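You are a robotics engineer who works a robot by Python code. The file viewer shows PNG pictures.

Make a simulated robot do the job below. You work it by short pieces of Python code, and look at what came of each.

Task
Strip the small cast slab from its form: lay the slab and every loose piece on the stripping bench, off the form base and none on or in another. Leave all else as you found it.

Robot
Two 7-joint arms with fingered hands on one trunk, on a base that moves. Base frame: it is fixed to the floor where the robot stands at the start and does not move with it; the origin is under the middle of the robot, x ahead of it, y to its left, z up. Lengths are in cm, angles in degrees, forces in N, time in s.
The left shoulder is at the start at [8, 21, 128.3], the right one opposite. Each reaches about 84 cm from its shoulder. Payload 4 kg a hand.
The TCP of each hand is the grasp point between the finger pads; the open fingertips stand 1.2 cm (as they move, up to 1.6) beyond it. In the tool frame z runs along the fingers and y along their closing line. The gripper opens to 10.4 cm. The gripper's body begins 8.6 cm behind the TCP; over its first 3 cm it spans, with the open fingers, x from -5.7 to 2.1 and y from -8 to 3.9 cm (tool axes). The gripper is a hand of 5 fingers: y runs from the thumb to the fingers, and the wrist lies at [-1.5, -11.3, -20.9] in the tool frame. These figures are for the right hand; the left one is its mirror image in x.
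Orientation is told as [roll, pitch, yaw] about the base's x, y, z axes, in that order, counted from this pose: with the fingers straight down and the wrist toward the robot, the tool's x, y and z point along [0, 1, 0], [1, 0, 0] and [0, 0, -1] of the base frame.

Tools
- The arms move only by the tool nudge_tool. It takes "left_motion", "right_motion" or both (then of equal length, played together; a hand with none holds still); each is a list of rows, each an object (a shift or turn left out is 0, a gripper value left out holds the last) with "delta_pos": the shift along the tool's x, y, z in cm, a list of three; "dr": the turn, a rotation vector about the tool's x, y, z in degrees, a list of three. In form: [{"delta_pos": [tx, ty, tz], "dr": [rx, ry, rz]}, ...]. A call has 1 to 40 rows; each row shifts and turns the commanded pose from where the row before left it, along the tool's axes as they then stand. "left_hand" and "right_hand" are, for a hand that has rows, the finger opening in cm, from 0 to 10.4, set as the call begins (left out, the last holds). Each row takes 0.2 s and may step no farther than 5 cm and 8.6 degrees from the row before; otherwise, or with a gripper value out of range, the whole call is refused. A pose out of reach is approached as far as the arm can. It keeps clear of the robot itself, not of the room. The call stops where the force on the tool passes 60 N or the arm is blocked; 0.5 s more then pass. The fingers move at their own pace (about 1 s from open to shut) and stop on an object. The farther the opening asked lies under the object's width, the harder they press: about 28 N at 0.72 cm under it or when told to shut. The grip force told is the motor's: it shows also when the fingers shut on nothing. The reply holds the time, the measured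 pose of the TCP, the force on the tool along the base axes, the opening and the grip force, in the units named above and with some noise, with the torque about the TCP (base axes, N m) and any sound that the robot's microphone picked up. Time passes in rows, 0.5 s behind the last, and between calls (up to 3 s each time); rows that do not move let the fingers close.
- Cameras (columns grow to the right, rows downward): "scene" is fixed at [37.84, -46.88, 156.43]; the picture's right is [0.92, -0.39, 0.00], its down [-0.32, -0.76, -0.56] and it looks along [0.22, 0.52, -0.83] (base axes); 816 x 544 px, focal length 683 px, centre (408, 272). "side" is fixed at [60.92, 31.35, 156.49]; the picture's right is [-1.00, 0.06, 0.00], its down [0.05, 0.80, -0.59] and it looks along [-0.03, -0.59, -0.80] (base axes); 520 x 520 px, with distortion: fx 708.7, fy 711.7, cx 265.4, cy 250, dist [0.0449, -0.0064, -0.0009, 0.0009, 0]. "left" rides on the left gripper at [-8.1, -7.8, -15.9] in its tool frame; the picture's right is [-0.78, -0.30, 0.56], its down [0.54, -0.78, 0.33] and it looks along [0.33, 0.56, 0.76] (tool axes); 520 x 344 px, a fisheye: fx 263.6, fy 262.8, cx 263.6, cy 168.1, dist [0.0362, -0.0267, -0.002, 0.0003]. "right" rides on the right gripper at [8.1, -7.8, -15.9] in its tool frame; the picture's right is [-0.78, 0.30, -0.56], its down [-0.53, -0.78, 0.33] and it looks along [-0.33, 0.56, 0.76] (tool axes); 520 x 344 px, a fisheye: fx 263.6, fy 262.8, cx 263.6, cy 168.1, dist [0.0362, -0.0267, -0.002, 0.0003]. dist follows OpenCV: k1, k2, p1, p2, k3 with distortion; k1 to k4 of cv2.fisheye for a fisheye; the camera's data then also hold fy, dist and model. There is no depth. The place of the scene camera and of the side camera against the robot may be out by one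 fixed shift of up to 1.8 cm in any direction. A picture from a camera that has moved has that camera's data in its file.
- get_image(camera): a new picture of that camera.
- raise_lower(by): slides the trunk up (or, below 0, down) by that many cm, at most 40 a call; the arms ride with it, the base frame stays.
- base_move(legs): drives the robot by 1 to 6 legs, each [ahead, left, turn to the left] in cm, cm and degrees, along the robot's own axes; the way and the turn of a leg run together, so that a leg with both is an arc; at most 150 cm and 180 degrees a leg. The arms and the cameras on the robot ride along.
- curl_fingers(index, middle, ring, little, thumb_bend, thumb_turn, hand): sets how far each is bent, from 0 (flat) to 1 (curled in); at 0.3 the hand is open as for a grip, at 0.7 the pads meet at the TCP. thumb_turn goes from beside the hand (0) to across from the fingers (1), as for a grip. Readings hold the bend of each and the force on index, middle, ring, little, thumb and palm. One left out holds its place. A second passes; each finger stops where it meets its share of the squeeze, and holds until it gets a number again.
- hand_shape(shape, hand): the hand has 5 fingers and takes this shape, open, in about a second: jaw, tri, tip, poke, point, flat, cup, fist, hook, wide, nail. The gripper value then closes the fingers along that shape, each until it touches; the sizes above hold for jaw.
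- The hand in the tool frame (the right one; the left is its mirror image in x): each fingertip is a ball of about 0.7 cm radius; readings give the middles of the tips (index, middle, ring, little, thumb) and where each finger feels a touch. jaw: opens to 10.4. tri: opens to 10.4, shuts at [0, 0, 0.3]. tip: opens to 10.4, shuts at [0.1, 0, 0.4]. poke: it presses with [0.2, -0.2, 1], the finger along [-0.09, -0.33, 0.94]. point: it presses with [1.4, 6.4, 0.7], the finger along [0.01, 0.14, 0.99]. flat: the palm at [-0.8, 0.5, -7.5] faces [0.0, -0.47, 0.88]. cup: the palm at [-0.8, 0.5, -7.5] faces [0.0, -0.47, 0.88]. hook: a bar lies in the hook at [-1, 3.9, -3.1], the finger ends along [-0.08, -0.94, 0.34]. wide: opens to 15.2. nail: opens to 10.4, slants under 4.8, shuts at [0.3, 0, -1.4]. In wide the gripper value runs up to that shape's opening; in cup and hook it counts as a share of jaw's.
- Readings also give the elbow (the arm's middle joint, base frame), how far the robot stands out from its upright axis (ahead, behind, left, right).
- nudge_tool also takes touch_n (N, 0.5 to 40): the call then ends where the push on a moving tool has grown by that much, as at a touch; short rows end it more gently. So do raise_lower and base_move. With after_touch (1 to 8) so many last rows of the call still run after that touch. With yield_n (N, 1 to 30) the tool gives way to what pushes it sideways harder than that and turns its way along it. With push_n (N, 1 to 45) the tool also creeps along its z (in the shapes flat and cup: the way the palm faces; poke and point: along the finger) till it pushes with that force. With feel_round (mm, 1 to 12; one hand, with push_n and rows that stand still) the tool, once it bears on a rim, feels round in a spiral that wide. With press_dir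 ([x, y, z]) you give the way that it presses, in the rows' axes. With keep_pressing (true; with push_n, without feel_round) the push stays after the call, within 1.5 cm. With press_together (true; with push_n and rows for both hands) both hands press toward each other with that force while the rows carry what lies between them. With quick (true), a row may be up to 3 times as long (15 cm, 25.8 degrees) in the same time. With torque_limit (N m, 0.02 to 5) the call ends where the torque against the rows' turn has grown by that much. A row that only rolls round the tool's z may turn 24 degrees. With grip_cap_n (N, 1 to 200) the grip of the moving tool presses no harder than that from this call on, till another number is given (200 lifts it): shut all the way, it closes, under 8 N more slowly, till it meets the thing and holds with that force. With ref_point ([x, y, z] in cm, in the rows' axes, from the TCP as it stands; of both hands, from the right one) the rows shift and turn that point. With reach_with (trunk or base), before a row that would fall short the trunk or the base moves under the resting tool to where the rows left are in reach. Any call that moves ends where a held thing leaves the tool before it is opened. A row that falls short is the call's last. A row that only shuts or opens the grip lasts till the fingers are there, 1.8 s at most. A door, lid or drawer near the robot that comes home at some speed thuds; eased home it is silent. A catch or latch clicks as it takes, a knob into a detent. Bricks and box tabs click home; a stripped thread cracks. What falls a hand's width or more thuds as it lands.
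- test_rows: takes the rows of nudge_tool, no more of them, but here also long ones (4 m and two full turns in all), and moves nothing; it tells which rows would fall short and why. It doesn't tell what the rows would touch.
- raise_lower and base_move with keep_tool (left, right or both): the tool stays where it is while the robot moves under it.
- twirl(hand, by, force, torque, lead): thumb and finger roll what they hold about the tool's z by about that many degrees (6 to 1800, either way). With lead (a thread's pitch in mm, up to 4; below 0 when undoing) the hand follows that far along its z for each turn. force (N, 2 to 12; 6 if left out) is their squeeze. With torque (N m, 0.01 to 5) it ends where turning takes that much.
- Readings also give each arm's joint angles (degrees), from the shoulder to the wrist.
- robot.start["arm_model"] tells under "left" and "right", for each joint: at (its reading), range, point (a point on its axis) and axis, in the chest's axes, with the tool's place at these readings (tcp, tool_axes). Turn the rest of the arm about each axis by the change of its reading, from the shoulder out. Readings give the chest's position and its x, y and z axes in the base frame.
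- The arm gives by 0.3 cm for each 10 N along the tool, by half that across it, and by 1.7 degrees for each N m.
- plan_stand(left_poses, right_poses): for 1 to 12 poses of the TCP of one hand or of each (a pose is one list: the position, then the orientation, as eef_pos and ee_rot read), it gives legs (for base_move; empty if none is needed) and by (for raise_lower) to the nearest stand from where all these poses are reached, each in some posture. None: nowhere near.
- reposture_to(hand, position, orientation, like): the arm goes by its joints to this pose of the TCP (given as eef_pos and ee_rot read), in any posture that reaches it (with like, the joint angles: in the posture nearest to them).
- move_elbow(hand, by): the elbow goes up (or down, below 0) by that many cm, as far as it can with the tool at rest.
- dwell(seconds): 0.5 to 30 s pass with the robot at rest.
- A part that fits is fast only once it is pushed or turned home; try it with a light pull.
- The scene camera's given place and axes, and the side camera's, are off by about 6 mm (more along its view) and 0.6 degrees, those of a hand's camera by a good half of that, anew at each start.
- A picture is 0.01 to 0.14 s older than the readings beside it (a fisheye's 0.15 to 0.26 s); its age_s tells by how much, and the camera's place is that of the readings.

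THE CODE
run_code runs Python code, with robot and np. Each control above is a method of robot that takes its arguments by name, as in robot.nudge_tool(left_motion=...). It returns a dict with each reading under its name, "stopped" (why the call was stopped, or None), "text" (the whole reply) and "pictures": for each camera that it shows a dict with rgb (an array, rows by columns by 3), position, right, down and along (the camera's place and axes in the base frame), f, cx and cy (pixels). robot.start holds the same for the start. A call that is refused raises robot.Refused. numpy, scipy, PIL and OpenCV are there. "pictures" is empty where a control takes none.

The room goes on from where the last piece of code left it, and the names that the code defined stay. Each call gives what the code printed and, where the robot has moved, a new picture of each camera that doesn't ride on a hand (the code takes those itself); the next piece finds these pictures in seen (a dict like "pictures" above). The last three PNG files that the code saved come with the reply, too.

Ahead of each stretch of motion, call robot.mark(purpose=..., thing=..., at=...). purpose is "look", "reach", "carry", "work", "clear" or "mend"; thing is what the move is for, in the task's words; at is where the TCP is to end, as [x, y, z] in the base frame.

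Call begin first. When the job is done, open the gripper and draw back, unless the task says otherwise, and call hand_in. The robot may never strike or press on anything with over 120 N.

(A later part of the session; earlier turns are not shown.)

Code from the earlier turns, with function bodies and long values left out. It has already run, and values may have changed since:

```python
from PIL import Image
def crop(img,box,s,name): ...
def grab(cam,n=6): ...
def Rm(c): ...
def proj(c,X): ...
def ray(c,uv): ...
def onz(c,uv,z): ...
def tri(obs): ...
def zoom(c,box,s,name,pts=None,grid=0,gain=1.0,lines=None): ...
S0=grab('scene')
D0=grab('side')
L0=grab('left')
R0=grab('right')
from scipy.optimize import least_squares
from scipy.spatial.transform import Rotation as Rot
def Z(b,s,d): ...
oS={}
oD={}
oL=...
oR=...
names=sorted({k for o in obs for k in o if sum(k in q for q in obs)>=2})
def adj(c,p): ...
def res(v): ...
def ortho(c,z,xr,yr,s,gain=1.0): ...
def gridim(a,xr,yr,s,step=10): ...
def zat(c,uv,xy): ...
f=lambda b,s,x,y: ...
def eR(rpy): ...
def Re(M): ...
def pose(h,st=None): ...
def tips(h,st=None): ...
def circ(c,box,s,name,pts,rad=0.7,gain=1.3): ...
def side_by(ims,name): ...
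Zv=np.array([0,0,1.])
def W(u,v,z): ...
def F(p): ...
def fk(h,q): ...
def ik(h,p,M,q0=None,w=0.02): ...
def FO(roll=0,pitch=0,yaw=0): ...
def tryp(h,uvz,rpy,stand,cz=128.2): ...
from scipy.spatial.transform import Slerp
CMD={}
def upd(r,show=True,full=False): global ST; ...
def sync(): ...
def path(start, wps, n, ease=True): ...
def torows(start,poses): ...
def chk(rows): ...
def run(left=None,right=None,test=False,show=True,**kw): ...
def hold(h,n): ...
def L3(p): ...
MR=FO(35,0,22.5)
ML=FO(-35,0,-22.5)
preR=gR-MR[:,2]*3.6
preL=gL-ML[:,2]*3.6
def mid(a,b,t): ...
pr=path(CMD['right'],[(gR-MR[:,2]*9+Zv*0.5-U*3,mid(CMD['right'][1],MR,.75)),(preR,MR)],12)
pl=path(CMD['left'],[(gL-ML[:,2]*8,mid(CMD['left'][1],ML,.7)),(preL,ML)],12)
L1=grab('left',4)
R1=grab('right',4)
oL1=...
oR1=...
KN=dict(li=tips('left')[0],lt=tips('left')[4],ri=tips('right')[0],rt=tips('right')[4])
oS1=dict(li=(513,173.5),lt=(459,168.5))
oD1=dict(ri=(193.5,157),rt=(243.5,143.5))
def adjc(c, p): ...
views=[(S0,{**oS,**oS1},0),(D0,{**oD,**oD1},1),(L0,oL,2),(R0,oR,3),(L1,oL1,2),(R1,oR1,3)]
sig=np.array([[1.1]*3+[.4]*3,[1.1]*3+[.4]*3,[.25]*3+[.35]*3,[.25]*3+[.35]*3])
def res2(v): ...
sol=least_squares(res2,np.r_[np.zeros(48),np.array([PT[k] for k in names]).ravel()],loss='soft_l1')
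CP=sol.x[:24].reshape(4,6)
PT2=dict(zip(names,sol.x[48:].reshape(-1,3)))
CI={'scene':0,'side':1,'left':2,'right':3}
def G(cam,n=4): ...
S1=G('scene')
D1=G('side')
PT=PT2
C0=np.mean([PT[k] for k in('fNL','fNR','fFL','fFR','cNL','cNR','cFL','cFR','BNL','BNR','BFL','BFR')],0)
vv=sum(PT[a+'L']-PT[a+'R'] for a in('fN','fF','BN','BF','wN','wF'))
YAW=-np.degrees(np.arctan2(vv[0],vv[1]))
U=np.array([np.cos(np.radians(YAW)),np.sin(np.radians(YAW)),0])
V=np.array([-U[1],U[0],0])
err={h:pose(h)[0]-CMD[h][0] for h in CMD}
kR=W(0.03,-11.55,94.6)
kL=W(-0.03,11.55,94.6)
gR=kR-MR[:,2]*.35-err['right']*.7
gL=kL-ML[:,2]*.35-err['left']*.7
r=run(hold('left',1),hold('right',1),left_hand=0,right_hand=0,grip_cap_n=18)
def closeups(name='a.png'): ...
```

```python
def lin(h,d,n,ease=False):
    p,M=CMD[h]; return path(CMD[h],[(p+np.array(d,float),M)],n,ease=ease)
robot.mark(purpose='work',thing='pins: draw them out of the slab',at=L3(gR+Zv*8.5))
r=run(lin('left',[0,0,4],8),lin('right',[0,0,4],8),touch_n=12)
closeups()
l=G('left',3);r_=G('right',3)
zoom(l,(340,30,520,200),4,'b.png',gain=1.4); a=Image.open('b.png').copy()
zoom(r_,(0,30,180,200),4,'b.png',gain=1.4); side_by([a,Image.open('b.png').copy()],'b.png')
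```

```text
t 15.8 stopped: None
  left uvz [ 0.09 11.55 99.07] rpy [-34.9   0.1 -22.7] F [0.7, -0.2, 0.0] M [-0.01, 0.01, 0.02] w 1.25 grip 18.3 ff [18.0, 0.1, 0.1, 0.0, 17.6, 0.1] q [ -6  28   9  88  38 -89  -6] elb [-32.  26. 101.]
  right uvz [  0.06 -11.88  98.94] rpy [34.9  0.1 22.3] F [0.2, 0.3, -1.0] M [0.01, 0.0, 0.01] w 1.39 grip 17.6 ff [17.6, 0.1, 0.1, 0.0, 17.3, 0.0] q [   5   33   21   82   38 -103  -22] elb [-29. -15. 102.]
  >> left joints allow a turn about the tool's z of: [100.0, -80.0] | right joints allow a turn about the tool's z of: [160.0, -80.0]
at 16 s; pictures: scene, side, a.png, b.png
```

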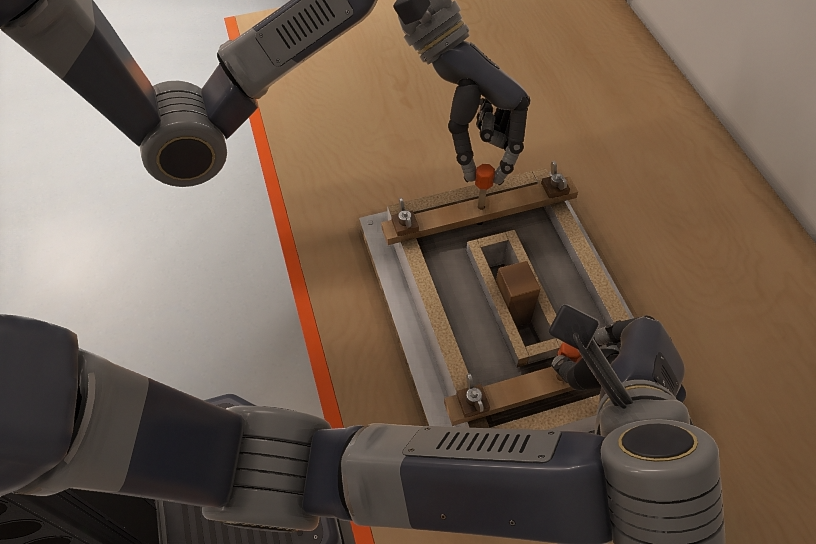

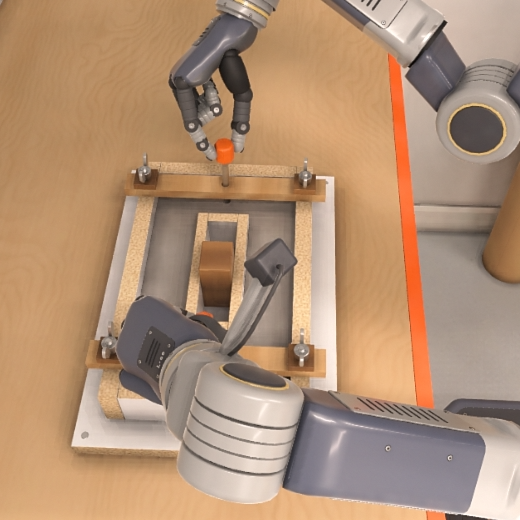

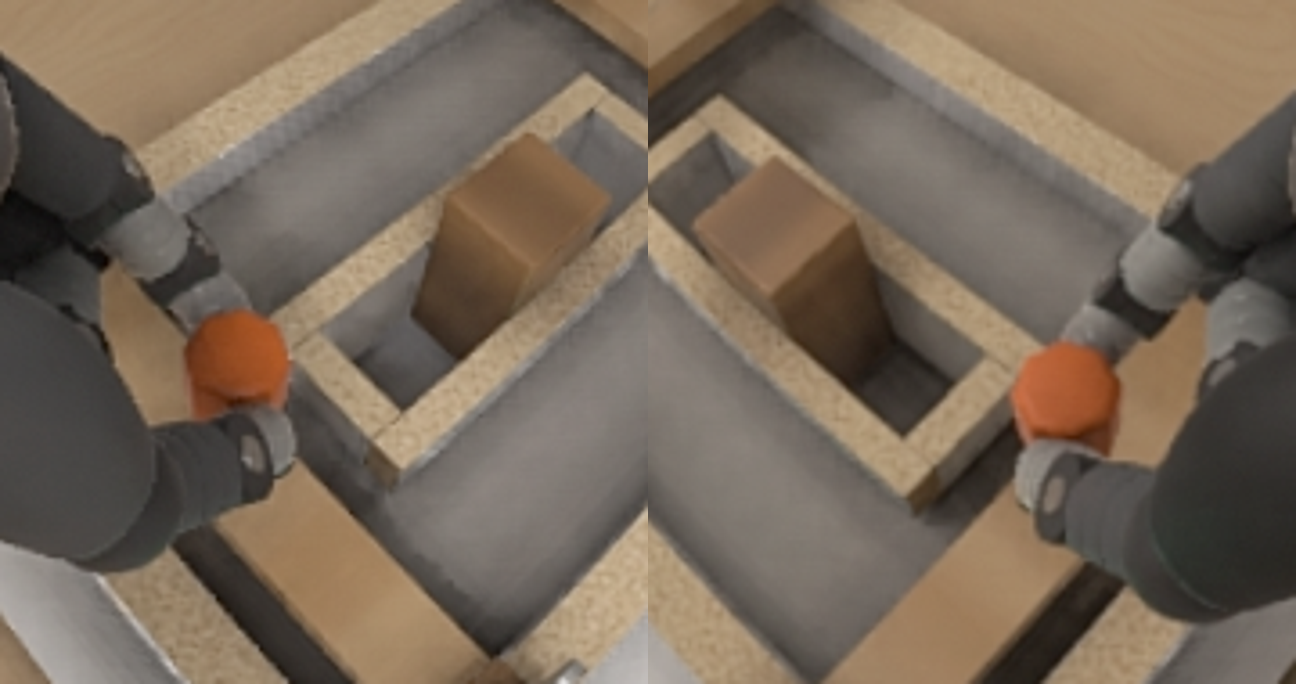

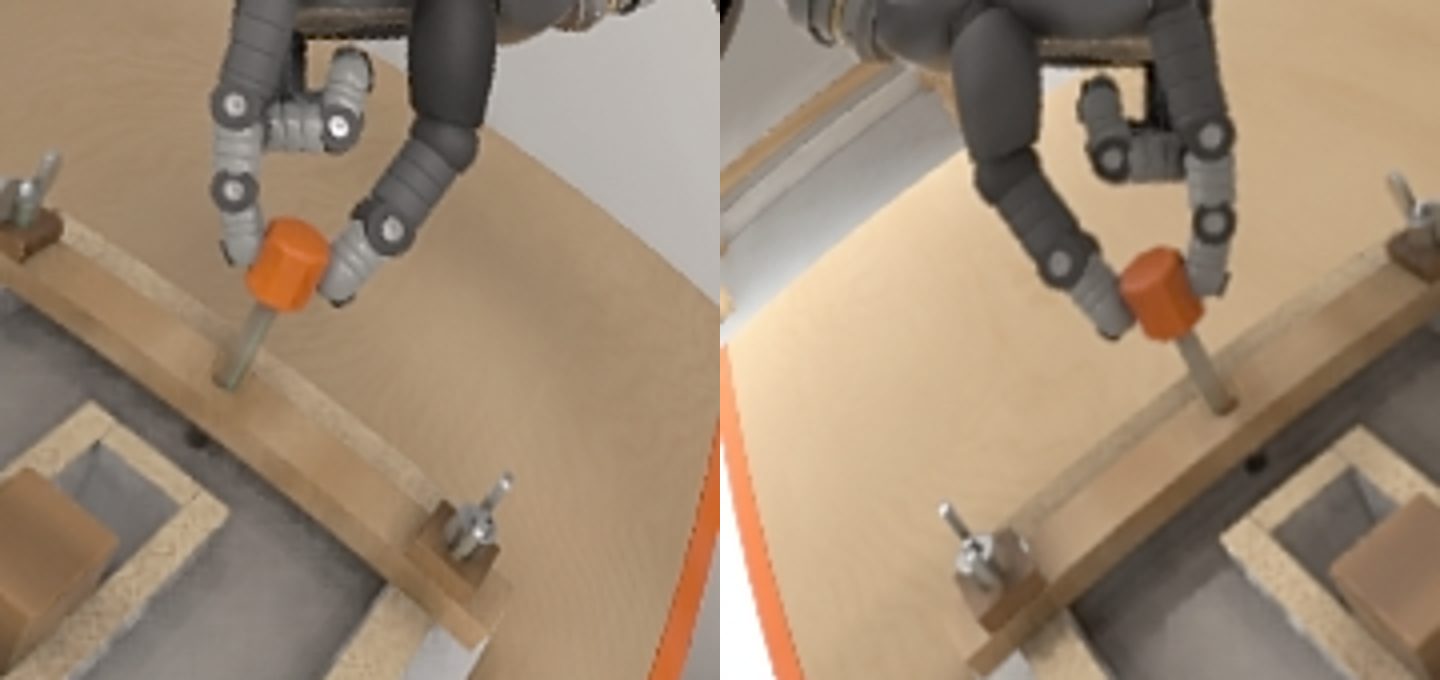

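```python
r=run(lin('left',[0,0,4.2],4),lin('right',[0,0,4.2],4))
l=G('left',3);r_=G('right',3);S2=G('scene');D2=G('side')
zoom(l,(340,50,520,220),4,'b.png',gain=1.4,grid=20); a=Image.open('b.png').copy()
zoom(r_,(0,50,180,220),4,'b.png',gain=1.4,grid=20); side_by([a,Image.open('b.png').copy()],'b.png')
zoom(S2,(440,120,540,230),7,'a.png',gain=1.4,grid=20); a=Image.open('a.png').copy()
zoom(D2,(175,95,275,205),7,'a.png',grid=20); side_by([a,Image.open('a.png').copy()],'a.png')
```

```text
t 17.1 stopped: None
  left uvz [  0.    11.56 103.19] rpy [-34.9   0.1 -22.7] F [0.2, 0.0, -0.4] M [-0.03, 0.02, 0.01] w 1.26 grip 18.3 ff [17.1, 0.0, 0.1, 0.0, 17.2, 0.0] q [ -5  32   9  90  38 -94  -1] elb [-30.  26. 102.]
  right uvz [ -0.03 -11.72 103.24] rpy [34.9  0.1 22.3] F [0.1, 0.6, 0.0] M [0.01, 0.01, -0.01] w 1.39 grip 18.3 ff [17.4, 0.0, 0.0, 0.0, 17.5, 0.1] q [   5   37   21   85   38 -108  -17] elb [-28. -16. 103.]
  >> left joints allow a turn about the tool's z of: [100.0, -60.0] | right joints allow a turn about the tool's z of: [50.0, -80.0]
at 17 s; pictures: scene, side, b.png, a.png
```

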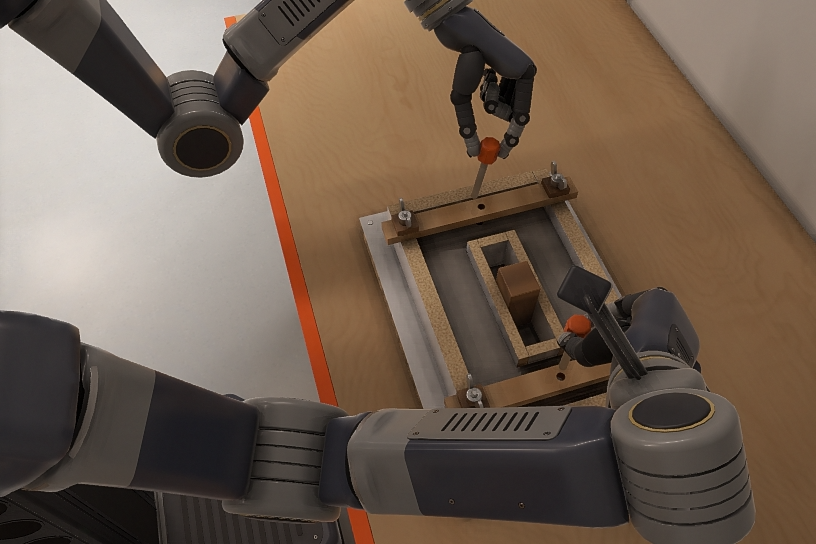

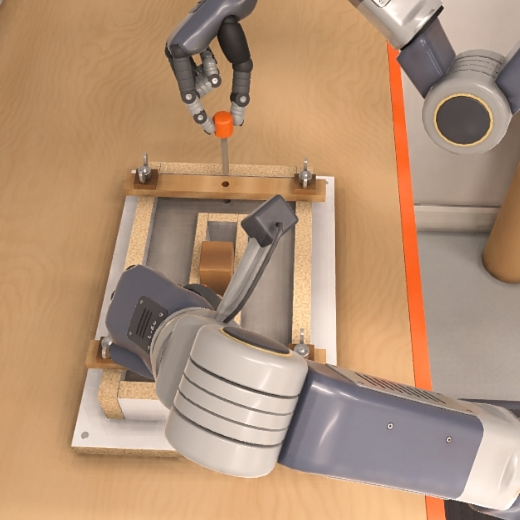

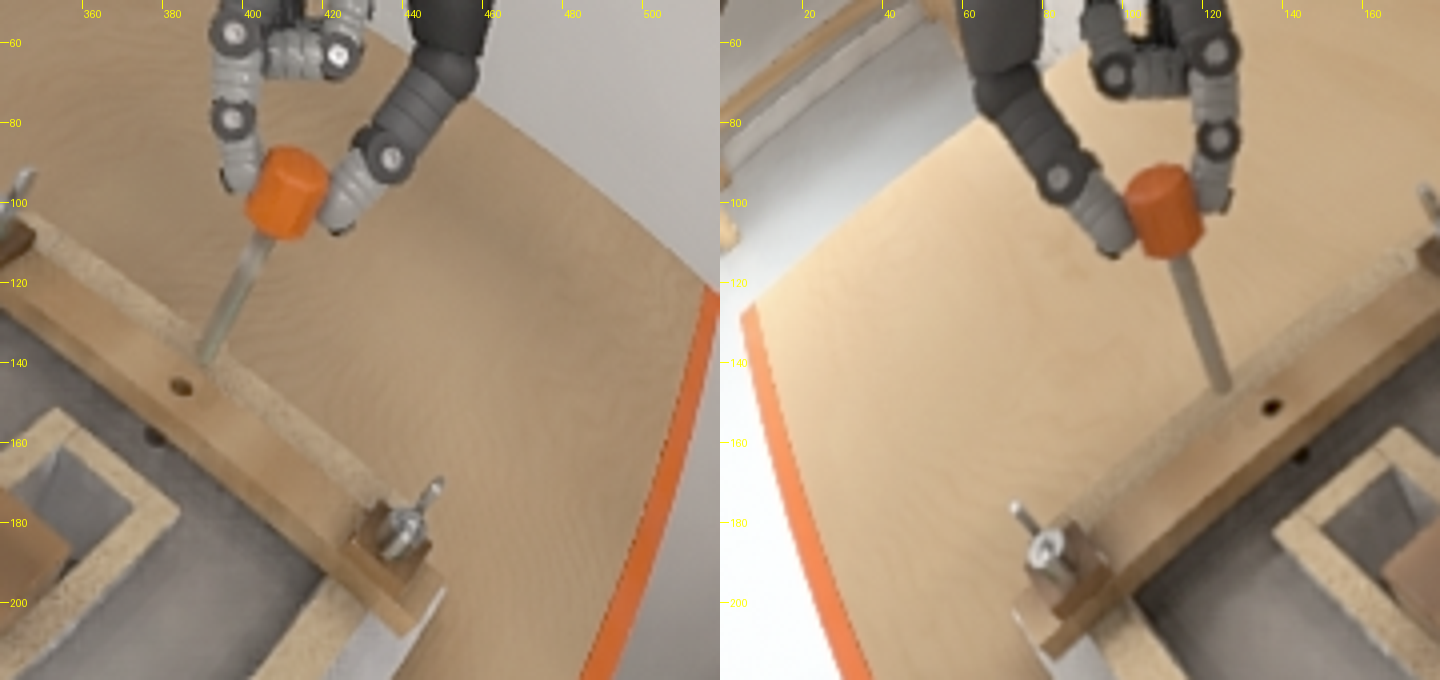

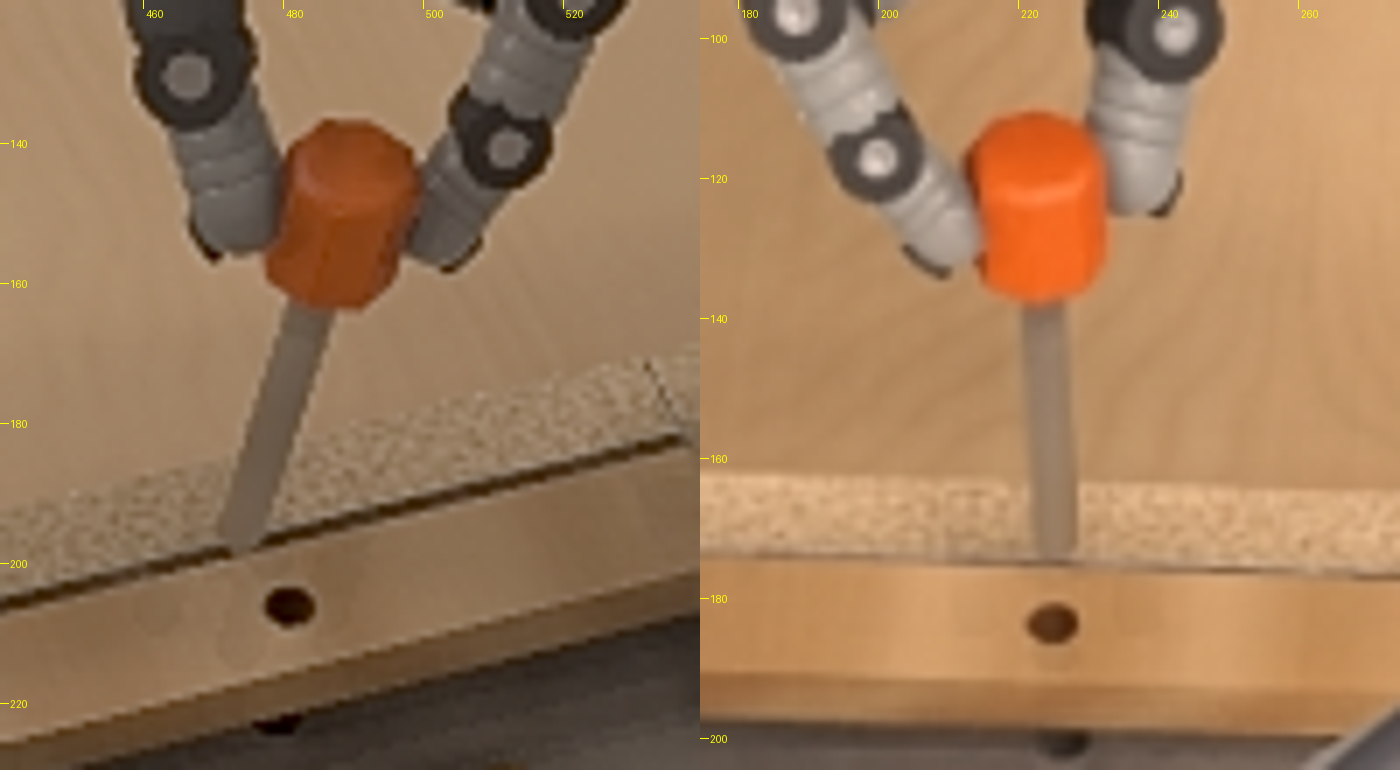

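```python
tL,e1=tri([(S2,f((440,120),7,240,545)),(r_,f((0,50),4,502,388))]); tR,e2=tri([(D2,f((175,95),7,353,552)),(l,f((340,50),4,205,360))])
hL,e3=tri([(S2,f((440,120),7,350,165)),(r_,f((0,50),4,440,185))]); hR,e4=tri([(D2,f((175,95),7,335,157)),(l,f((340,50),4,297,168))])
print(F(tL),F(hL),F(tR),F(hR),e1,e2,e3,e4)
PIN={}
for h,t_,hd in(('left',tL,hL),('right',tR,hR)):
    p,M=pose(h); PIN[h]=(M.T@(hd-p),M.T@(t_-p)); a=PIN[h][1]-PIN[h][0]; print(h,PIN[h],np.linalg.norm(a),np.degrees(np.arctan2(a[0],a[2])))
ZB=85.1
PR=FO(-46,0,0); PL=FO(46,0,0)
for h,M in(('left',PL),('right',PR)): print(h,[F(C0+M@x) for x in PIN[h]])
eR_=W(-15,-41,ZB+3.2); eL_=W(-15,43,ZB+3.2)
pr=path(CMD['right'],[(W(-2.5,-23,102.5),mid(MR,PR,.35)),(W(-10.5,-36,95.5),mid(MR,PR,.8)),(eR_,PR)],17)
pl=path(CMD['left'],[(W(-2.5,23.5,102.5),mid(ML,PL,.35)),(W(-10.5,37.5,95.5),mid(ML,PL,.8)),(eL_,PL)],17)
run(pl,pr,test=True)
for (p,M) in pr[::2]: print(F(p),F(p+M@PIN['right'][1]),F(p+M@np.array([8.1,-7.8,-15.9])))
```

```text
[-1.26 11.1  95.71] [  0.18  11.89 103.34] [ -0.03 -12.38  94.06] [ -0.18 -11.7  103.57] [array([ 0.3, -0.3]), array([-0. ,  0.3])] [array([ 0.5, -0.4]), array([-0.5,  0. ])] [array([ 0.5, -0.3]), array([-0.2,  0.4])] [array([-0.6,  0.2]), array([0.6, 0.1])]
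left (array([ 0.22,  0.04, -0.34]), array([ 3.53, -0.98,  6.66])) 7.802760571604354 25.3083723080016
right (array([ 0.25, -0.13, -0.22]), array([-5.76, -0.23,  7.18])) 9.533097426564137 -39.07909997936514
left [array([ 0.04, -0.09,  0.39]), array([-0.98,  7.24, -2.08])]
right [array([-0.13,  0.33, -0.02]), array([-0.23, -9.16, -0.84])]
{'left_motion': (np.float64(3.24), np.float64(6.56)), 'right_motion': (np.float64(3.17), np.float64(6.65))}
every row is in reach
left fingertips at the last pose, as now bent (base frame): [[54.3, 29.3, 88.0], [52.5, 25.6, 93.0], [52.3, 26.2, 94.7], [52.3, 26.7, 95.9], [51.4, 29.3, 87.8]]
right fingertips at the last pose, as now bent (base frame): [[46.0, -54.8, 88.2], [44.7, -50.8, 93.2], [44.5, -51.4, 94.8], [44.4, -51.9, 96.0], [43.1, -54.5, 88.3]]
[  0.01 -12.92 102.98] [  0.1  -13.99  93.84] [ -6.49 -17.25 120.82]
[ -0.53 -16.16 102.91] [ -0.25 -18.49  94.01] [ -7.61 -17.81 120.97]
[ -1.6  -20.31 102.7 ] [ -1.14 -24.22  94.38] [ -9.32 -18.39 120.48]
[ -3.29 -24.91 102.17] [ -2.74 -30.49  94.87] [-11.53 -19.   118.8 ]
[ -6.05 -29.81 100.08] [ -5.53 -36.88  94.2 ] [-14.56 -20.01 114.59]
[ -9.14 -34.22  97.02] [ -8.79 -42.41  92.82] [-17.64 -21.14 108.68]
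[-11.68 -37.47  93.96] [-11.56 -46.27  91.25] [-19.96 -22.25 102.85]
[-13.67 -39.7   90.74] [-13.74 -48.76  89.14] [-21.69 -23.29  97.49]
[-15.  -41.   88.3] [-15.23 -50.16  87.46] [-22.8  -23.94  93.52]
at 17 s; pictures: scene, side
```

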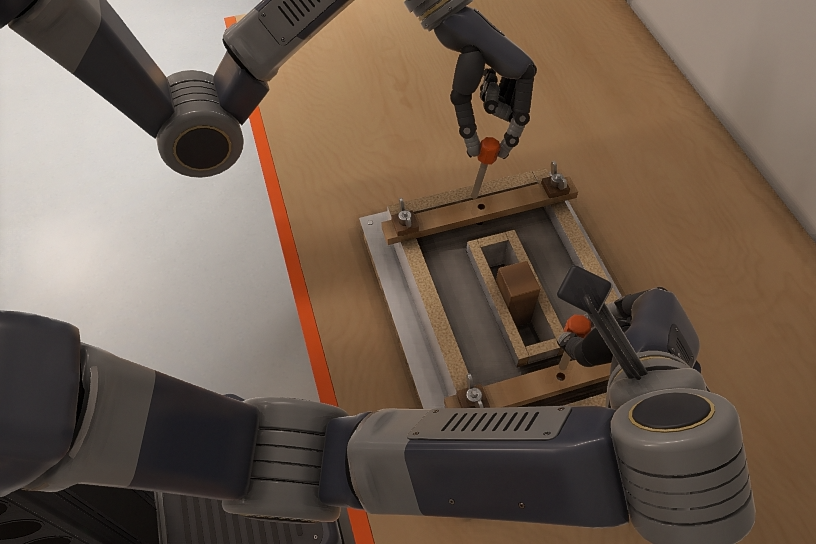

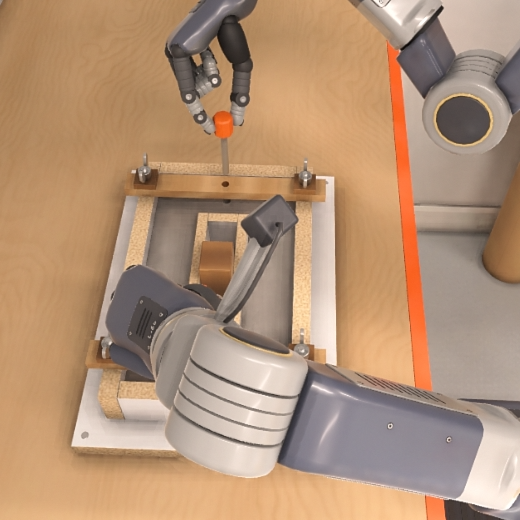

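```python
robot.mark(purpose='carry',thing='pins to the stripping bench',at=L3(W(-15,-41,ZB+1)))
r=run(pl,pr)
l=G('left',3);r_=G('right',3);S2=G('scene');D2=G('side')
zoom(l,(130,110,380,344),2.8,'b.png',gain=1.2,grid=20); a=Image.open('b.png').copy()
zoom(r_,(140,110,390,344),2.8,'b.png',gain=1.2,grid=20); side_by([a,Image.open('b.png').copy()],'b.png')
zoom(S2,(230,0,370,130),5,'a.png',gain=1.4,grid=20); a=Image.open('a.png').copy()
zoom(D2,(270,0,410,130),5,'a.png',grid=20); side_by([a,Image.open('a.png').copy()],'a.png')
```

```text
t 19.0 stopped: stopped in row 8 (right hand): the held thing left the tool; the commanded pose is now the measured one
  left uvz [ -2.65  24.12 102.26] rpy [ -5.7   4.  -14.5] F [0.0, 0.4, -0.4] M [0.01, 0.0, 0.0] w 1.25 grip 17.9 ff [17.7, 0.0, 0.0, 0.0, 17.7, 0.1] q [   4   29    1  106   15 -104   -9] elb [-32.  28. 101.]
  right uvz [ -2.69 -23.32 102.5 ] rpy [ 6.3  3.4 14.4] F [-0.3, 0.2, -0.4] M [0.0, 0.02, 0.02] w 0.02 grip 0.3 ff [0.0, 0.0, 0.1, 0.0, 0.1, 0.1] q [  15   34   12   99   20 -108  -28] elb [-29. -18. 102.]
  >> left joints allow a turn about the tool's z of: [180.0, -200.0] | right joints allow a turn about the tool's z of: [210.0, -160.0] | heard: thud | stopped in row 8 (right hand): the held thing left the tool; the commanded pose is now the measured one
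at 20 s; pictures: scene, side, b.png, a.png
```

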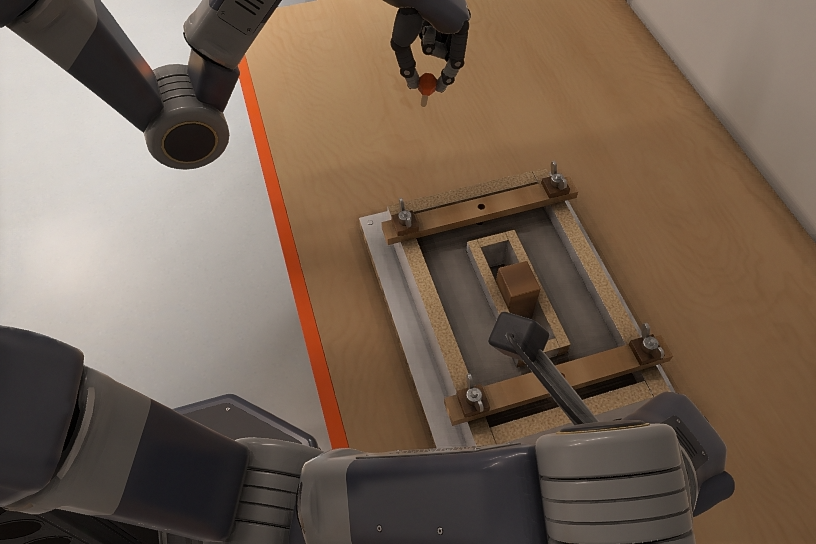

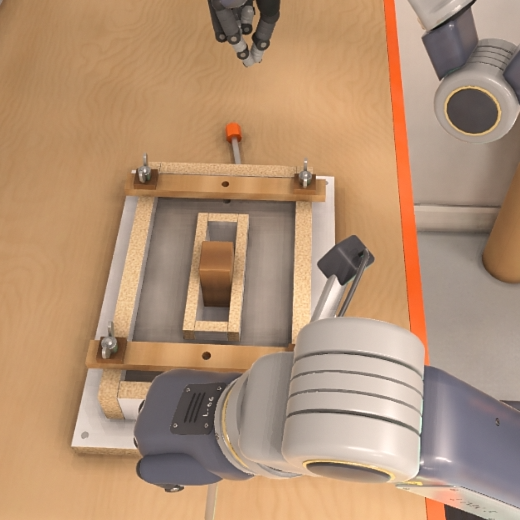

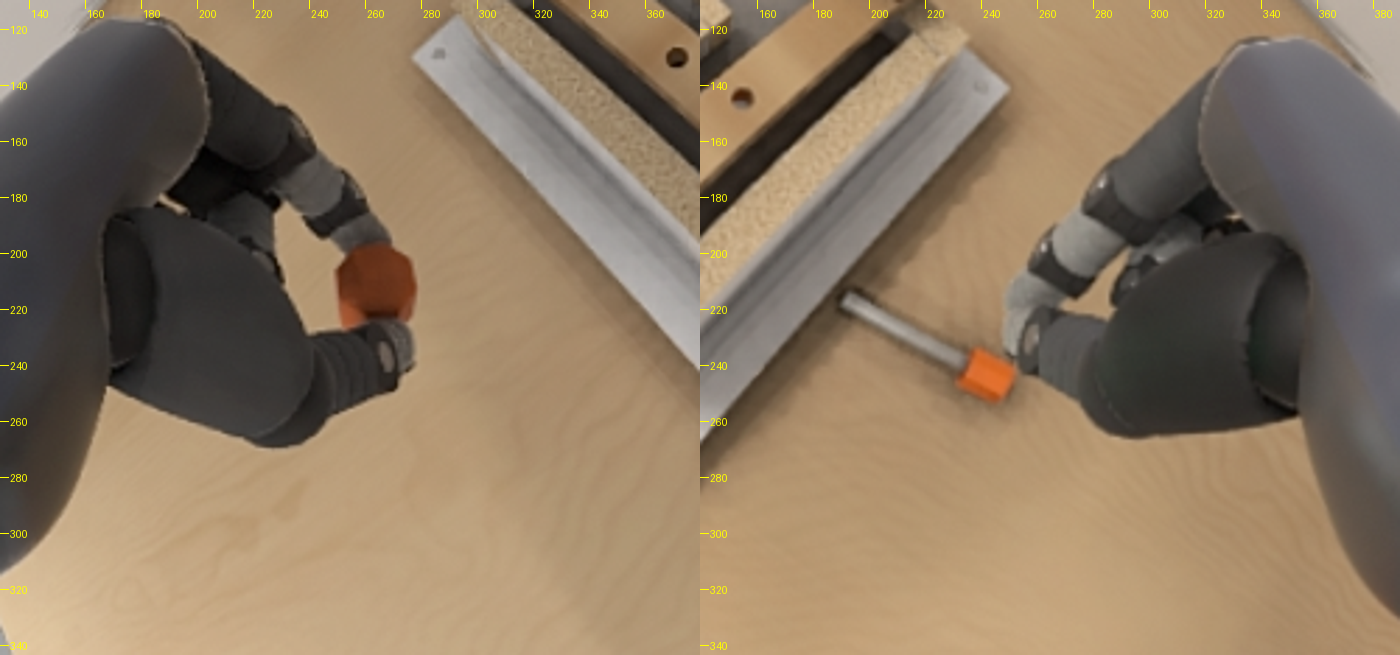

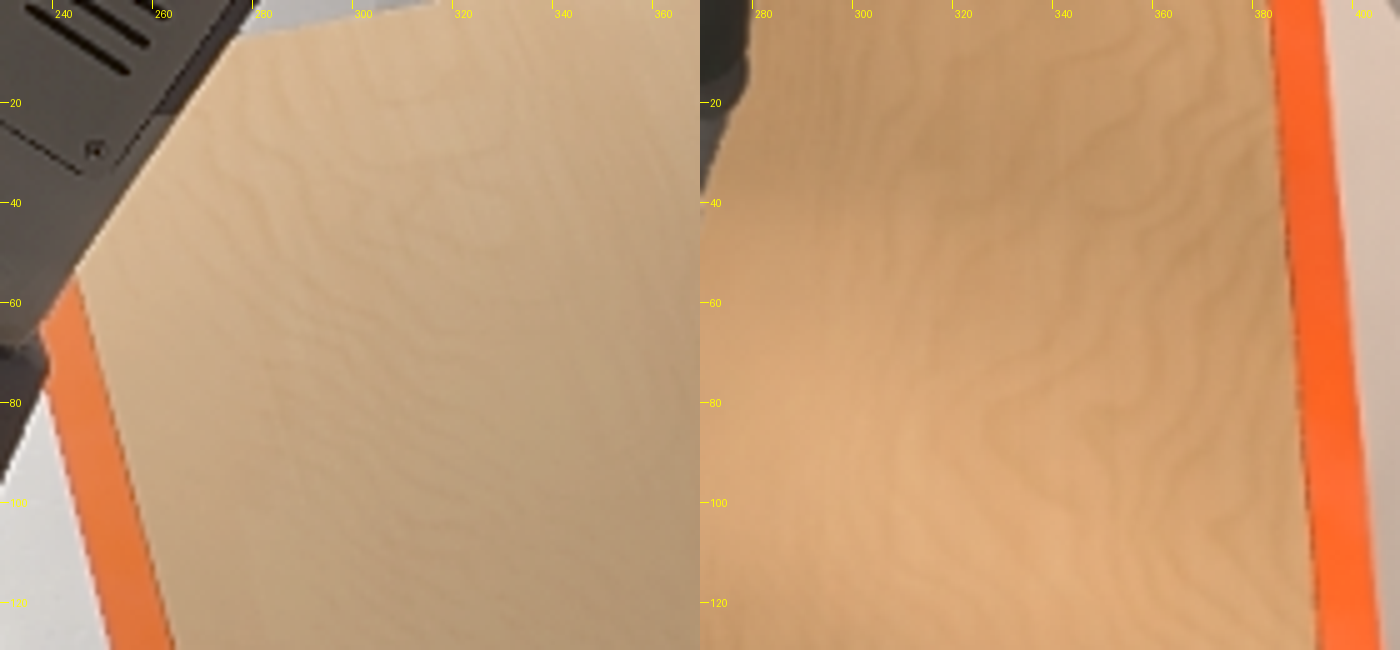

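```python
sync()
zoom(D2,(205,110,265,175),11,'a.png',grid=10); a=Image.open('a.png').copy()
zoom(r_,(180,200,260,265),11,'a.png',grid=10); side_by([a,Image.open('a.png').copy()],'a.png')
def orange(c,box):
    a=c['rgb'][box[1]:box[3],box[0]:box[2]].astype(float); m=(a[...,0]>1.7*a[...,1])&(a[...,0]>2.6*a[...,2])&(a[...,0]>60)
    y,x=np.nonzero(m); return (x.mean()+box[0],y.mean()+box[1]),m.sum()
uvD,n1=orange(D2,(205,110,265,160)); uvR,n2=orange(r_,(200,215,262,265)); print(uvD,n1,uvR,n2)
X,e=tri([(D2,uvD),(r_,uvR)]); print(F(X),e, F(onz(D2,uvD,86.05)),F(onz(r_,uvR,86.05)))
print('tip',F(onz(r_,f((140,110),2.8,145,298),85.45)))
print('base corner',F(onz(r_,f((140,110),2.8,309,88),86.9)), F(onz(l,f((130,110),2.8,412,57),86.9)))
```

```text
(np.float64(232.82608695652175), np.float64(131.8418972332016)) 253 (np.float64(242.0391459074733), np.float64(243.97153024911032)) 281
[  0.53 -27.49  86.2 ] [array([0.4, 0.2]), array([ 0.4, -0.3])] [  0.6  -27.68  86.05] [  0.52 -27.51  86.05]
tip [ -0.95 -19.88  85.45]
base corner [ 13.39 -18.95  86.9 ] [13.39 18.94 86.9 ]
at 20 s; pictures: a.png
```

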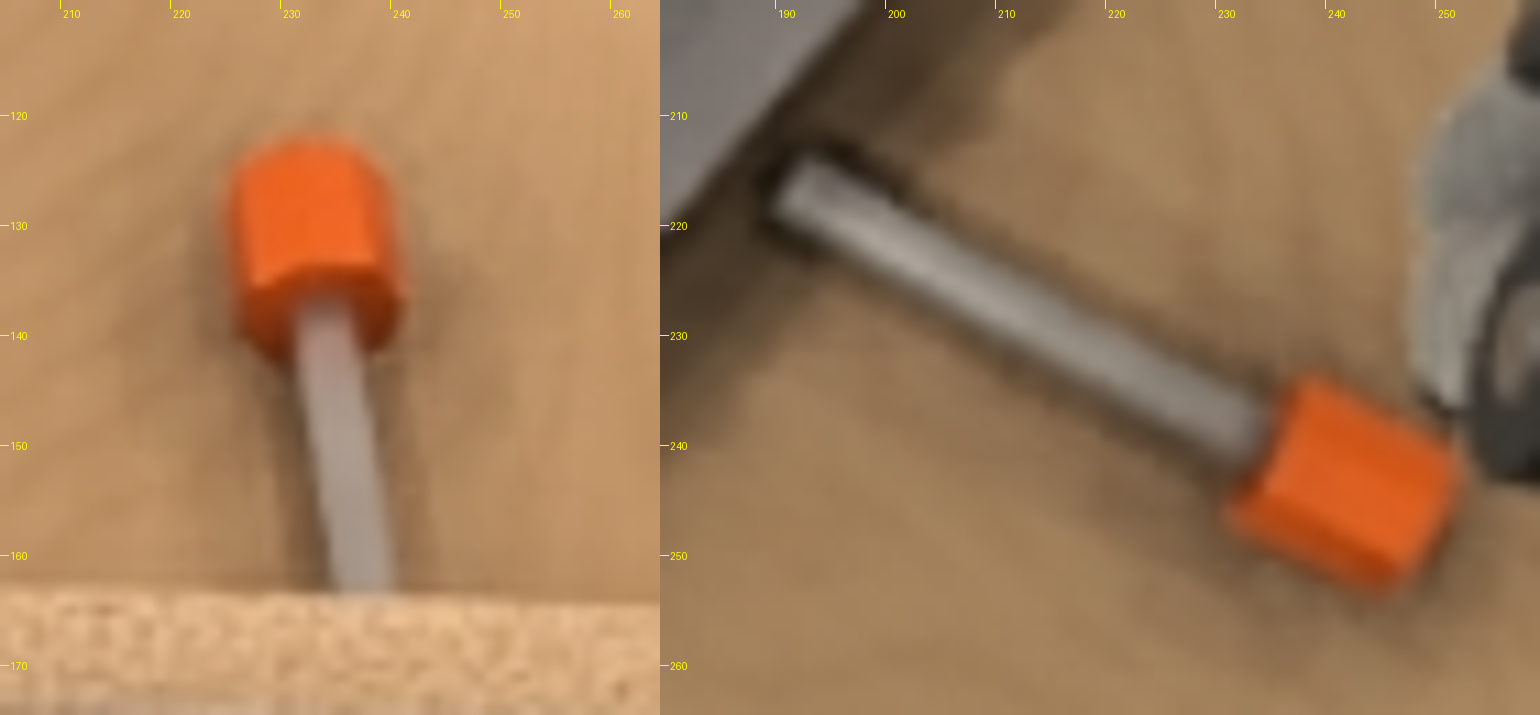

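```python
pl=path(CMD['left'],[(W(-10.5,37.5,95.5),mid(CMD['left'][1],PL,.7)),(eL_,PL)],14)
print(chk(torows(CMD['left'],pl)))
robot.mark(purpose='carry',thing='left pin to the stripping bench',at=L3(W(-15,43,ZB+1.2)))
r=run(left=pl,grip_cap_n=10)
l=G('left',3);r_=G('right',3);S2=G('scene')
zoom(l,(130,110,380,344),2.8,'b.png',gain=1.2,grid=20)
zoom(S2,(230,0,370,130),6,'a.png',gain=1.4,grid=20)
```

```text
(np.float64(2.4), np.float64(5.4))
t 23.0 stopped: None
  left uvz [-15.19  42.94  88.25] rpy [46.3 -0.1  0.1] F [-0.5, 0.2, -0.4] M [0.01, 0.02, 0.0] w 1.14 grip 10.4 ff [10.1, 0.1, 0.1, 0.0, 10.1, 0.0] q [ 11 -20  -4 112 -43 -50  -7] elb [-56.  25. 101.]
  right uvz [ -2.74 -23.2  102.7 ] rpy [ 6.3  3.3 14.5] F [-0.5, 0.2, 0.1] M [0.01, -0.02, -0.01] w 0.02 grip 17.6 ff [0.0, 0.0, 0.0, 0.0, 0.0, 0.0] q [  15   34   12   99   20 -108  -28] elb [-29. -18. 102.]
  >> left joints allow a turn about the tool's z of: [110.0, -110.0]
at 23 s; pictures: scene, side, b.png, a.png
```

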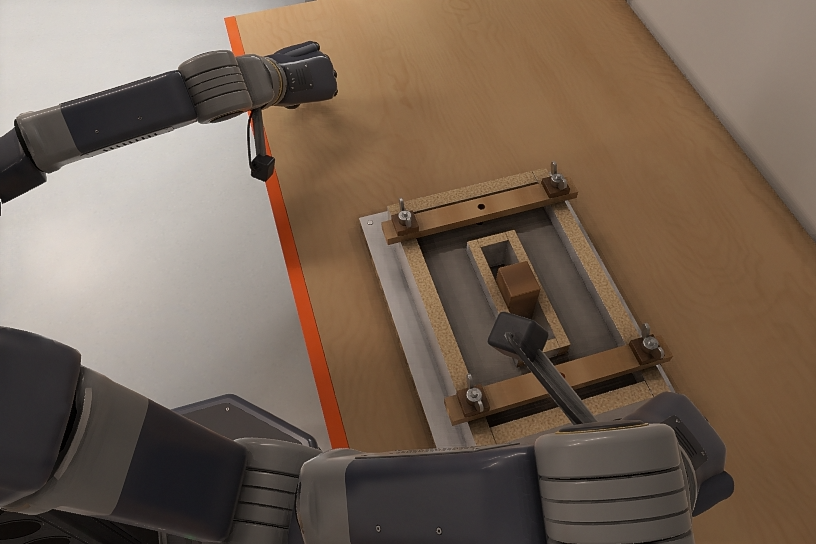

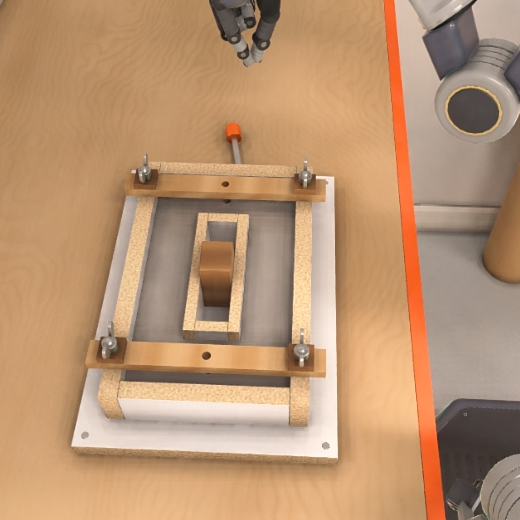

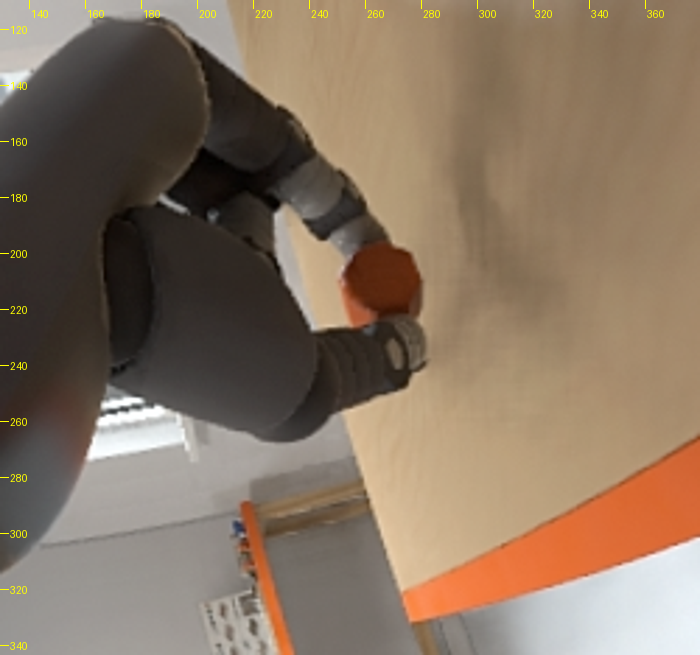

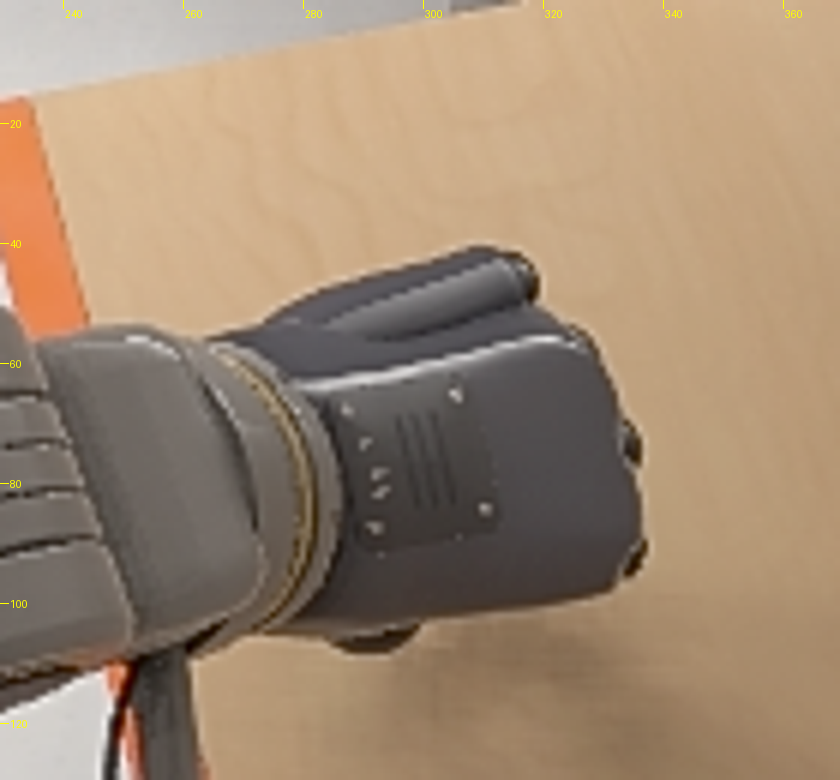

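```python
r=run(left=lin('left',[0,0,-2.3],8),touch_n=2.5)
print(r['left_fingertips'])
l=G('left',3); zoom(l,(130,110,380,344),2.8,'b.png',gain=1.2,grid=20)
```

```text
t 25.2 stopped: stopped in row 8 (left hand): the force on the tool changed by as much as was asked; the commanded pose now lies on the row's line, as far along as the tool got
  left uvz [-15.05  43.14  86.48] rpy [46.3 -0.1  0.1] F [1.1, -0.1, 0.6] M [0.02, -0.03, 0.0] w 1.15 grip 10.1 ff [10.8, 0.0, 0.0, 0.0, 10.6, 0.0] q [ 11 -21  -4 109 -45 -47  -5] elb [-56.  25. 101.]
  right uvz [ -2.74 -23.2  102.69] rpy [ 6.3  3.3 14.5] F [0.1, -0.7, -0.5] M [0.0, 0.02, -0.03] w 0.02 grip 17.0 ff [0.0, 0.0, 0.0, 0.0, 0.1, 0.0] q [  15   34   12   99   20 -108  -28] elb [-29. -18. 102.]
  >> left joints allow a turn about the tool's z of: [160.0, -110.0] | stopped in row 8 (left hand): the force on the tool changed by as much as was asked; the commanded pose now lies on the row's line, as far along as the tool got
[[-0.1, 1.39, 0.53], [0.78, -0.22, -5.76], [2.49, -0.44, -6.55], [3.69, -0.51, -7.1], [0.06, -1.54, 0.33]]
at 25 s; pictures: scene, side, b.png
```

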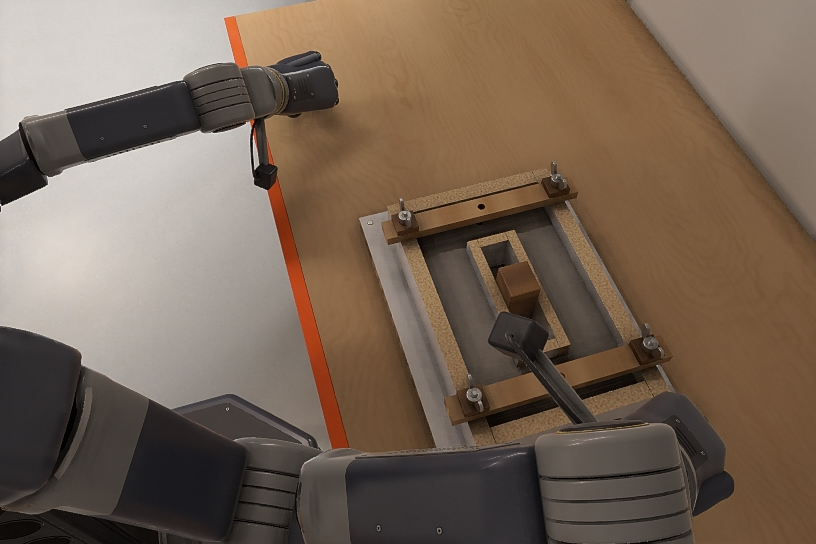

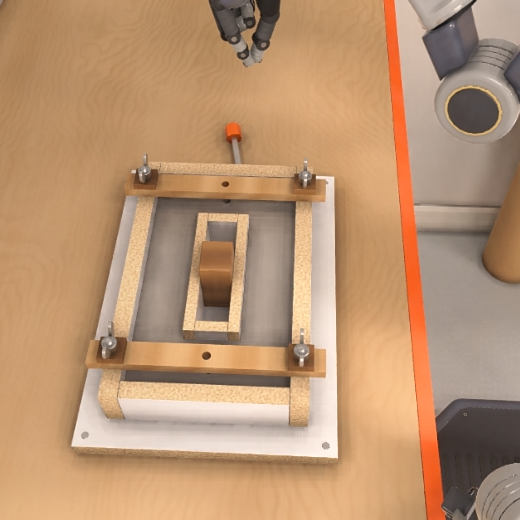

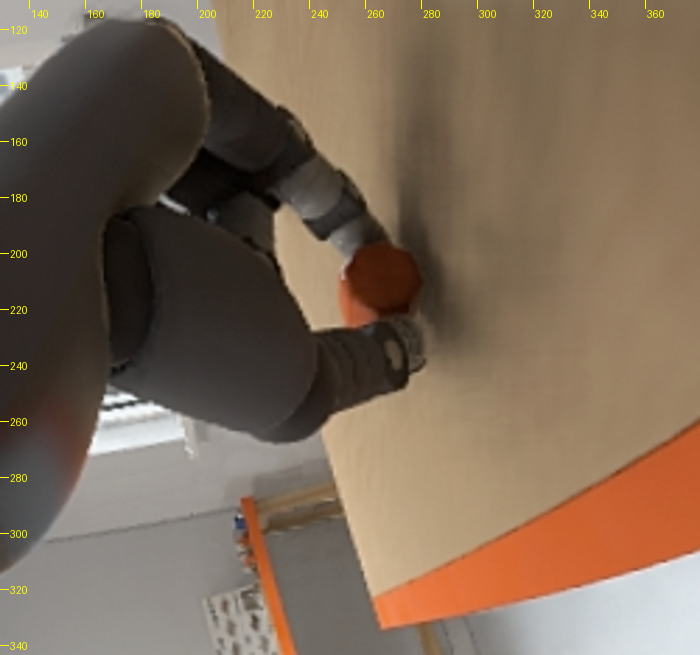

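```python
robot.mark(purpose='clear',thing='left pin',at=L3(W(-9,30,100)))
r=run(left=hold('left',1),left_hand=4.0)
p0,M0=CMD['left']; M1=FO(0,0,0)
pl=path(CMD['left'],[(p0+Zv*3.5-V*1.5,mid(M0,M1,.08)),(W(-9,30,100),M1)],12)
print(chk(torows(CMD['left'],pl)))
r=run(left=pl,left_hand=4.0)
MP=FO(0,0,11); hd=W(0.55,-27.5,86.1)
robot.mark(purpose='mend',thing='fallen right pin',at=L3(hd+Zv*.35))
pr=path(CMD['right'],[(hd+Zv*3.5,MP)],9)
r=run(right=pr,right_hand=4.0,grip_cap_n=10)
r_=G('right',3);D2=G('side');S2=G('scene')
zoom(S2,(250,40,390,140),6,'b.png',gain=1.3,grid=20)
zoom(D2,(195,70,275,175),7,'a.png',grid=10,pts=[hd]+list(tips('right')[[0,4]])); a=Image.open('a.png').copy()
zoom(r_,(150,150,300,300),5,'a.png',grid=10,pts=[hd]+list(tips('right')[[0,4]])); side_by([a,Image.open('a.png').copy()],'a.png')
uvD,n1=orange(D2,(205,110,265,160)); uvR,n2=orange(r_,(180,180,280,280)); print(uvD,n1,uvR,n2)
X,e=tri([(D2,uvD),(r_,uvR)]); print(F(X),e, F(onz(D2,uvD,86.05)),F(onz(r_,uvR,86.05)))
```

```text
t 26.9 stopped: None
  left uvz [-15.06  43.13  86.45] rpy [46.3 -0.1  0.1] F [0.5, 0.5, 0.8] M [0.0, 0.02, -0.02] w 3.73 grip 0.1 ff [0.1, 0.0, 0.0, 0.0, 0.0, 0.1] q [ 11 -21  -4 109 -45 -47  -5] elb [-56.  25. 101.]
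  right uvz [ -2.74 -23.2  102.69] rpy [ 6.3  3.3 14.5] F [-0.1, 0.1, 0.6] M [0.01, 0.02, -0.03] w 0.02 grip 17.7 ff [0.0, 0.0, 0.1, 0.0, 0.0, 0.0] q [  15   34   12   99   20 -108  -28] elb [-29. -18. 102.]
  >> left joints allow a turn about the tool's z of: [160.0, -110.0]
(np.float64(2.13), np.float64(5.39))
t 29.8 stopped: None
  left uvz [ -9.11  29.89 100.03] rpy [ 0.  -0.2 -0.2] F [-0.3, 0.0, 0.5] M [0.01, 0.01, 0.01] w 3.73 grip 0.1 ff [0.1, 0.1, 0.0, 0.1, 0.0, 0.0] q [ 12  11  -2 124   6 -98  -7] elb [-40.  28.  98.]
  right uvz [ -2.74 -23.2  102.69] rpy [ 6.3  3.3 14.5] F [0.4, 0.3, 0.0] M [-0.03, -0.06, 0.0] w 0.02 grip 18.1 ff [0.0, 0.0, 0.0, 0.0, 0.0, 0.1] q [  15   34   12   99   20 -108  -28] elb [-30. -18. 102.]
  >> left joints allow a turn about the tool's z of: [220.0, -60.0]
t 32.0 stopped: None
  left uvz [ -9.11  29.91 100.02] rpy [ 0.1 -0.2 -0.2] F [-0.8, -0.8, -0.3] M [-0.01, 0.01, 0.01] w 3.73 grip 0.1 ff [0.0, 0.0, 0.0, 0.1, 0.0, 0.0] q [ 12  11  -2 124   6 -98  -7] elb [-40.  28.  98.]
  right uvz [  0.6  -27.48  89.67] rpy [ 0.   0.2 11.2] F [0.4, 0.0, -0.4] M [-0.01, 0.02, 0.02] w 4.21 grip 0.0 ff [0.0, 0.0, 0.0, 0.0, 0.0, 0.0] q [ 17  23  12  85  19 -79 -40] elb [-35. -17. 100.]
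  >> right joints allow a turn about the tool's z of: [190.0, -120.0]
(np.float64(232.71923076923076), np.float64(131.91538461538462)) 260 (np.float64(238.00980392156862), np.float64(228.2871148459384)) 714
[  0.59 -27.49  86.21] [array([0., 0.]), array([ 0.1, -0.1])] [  0.62 -27.67  86.05] [  0.65 -27.53  86.05]
at 32 s; pictures: scene, side, b.png, a.png
```

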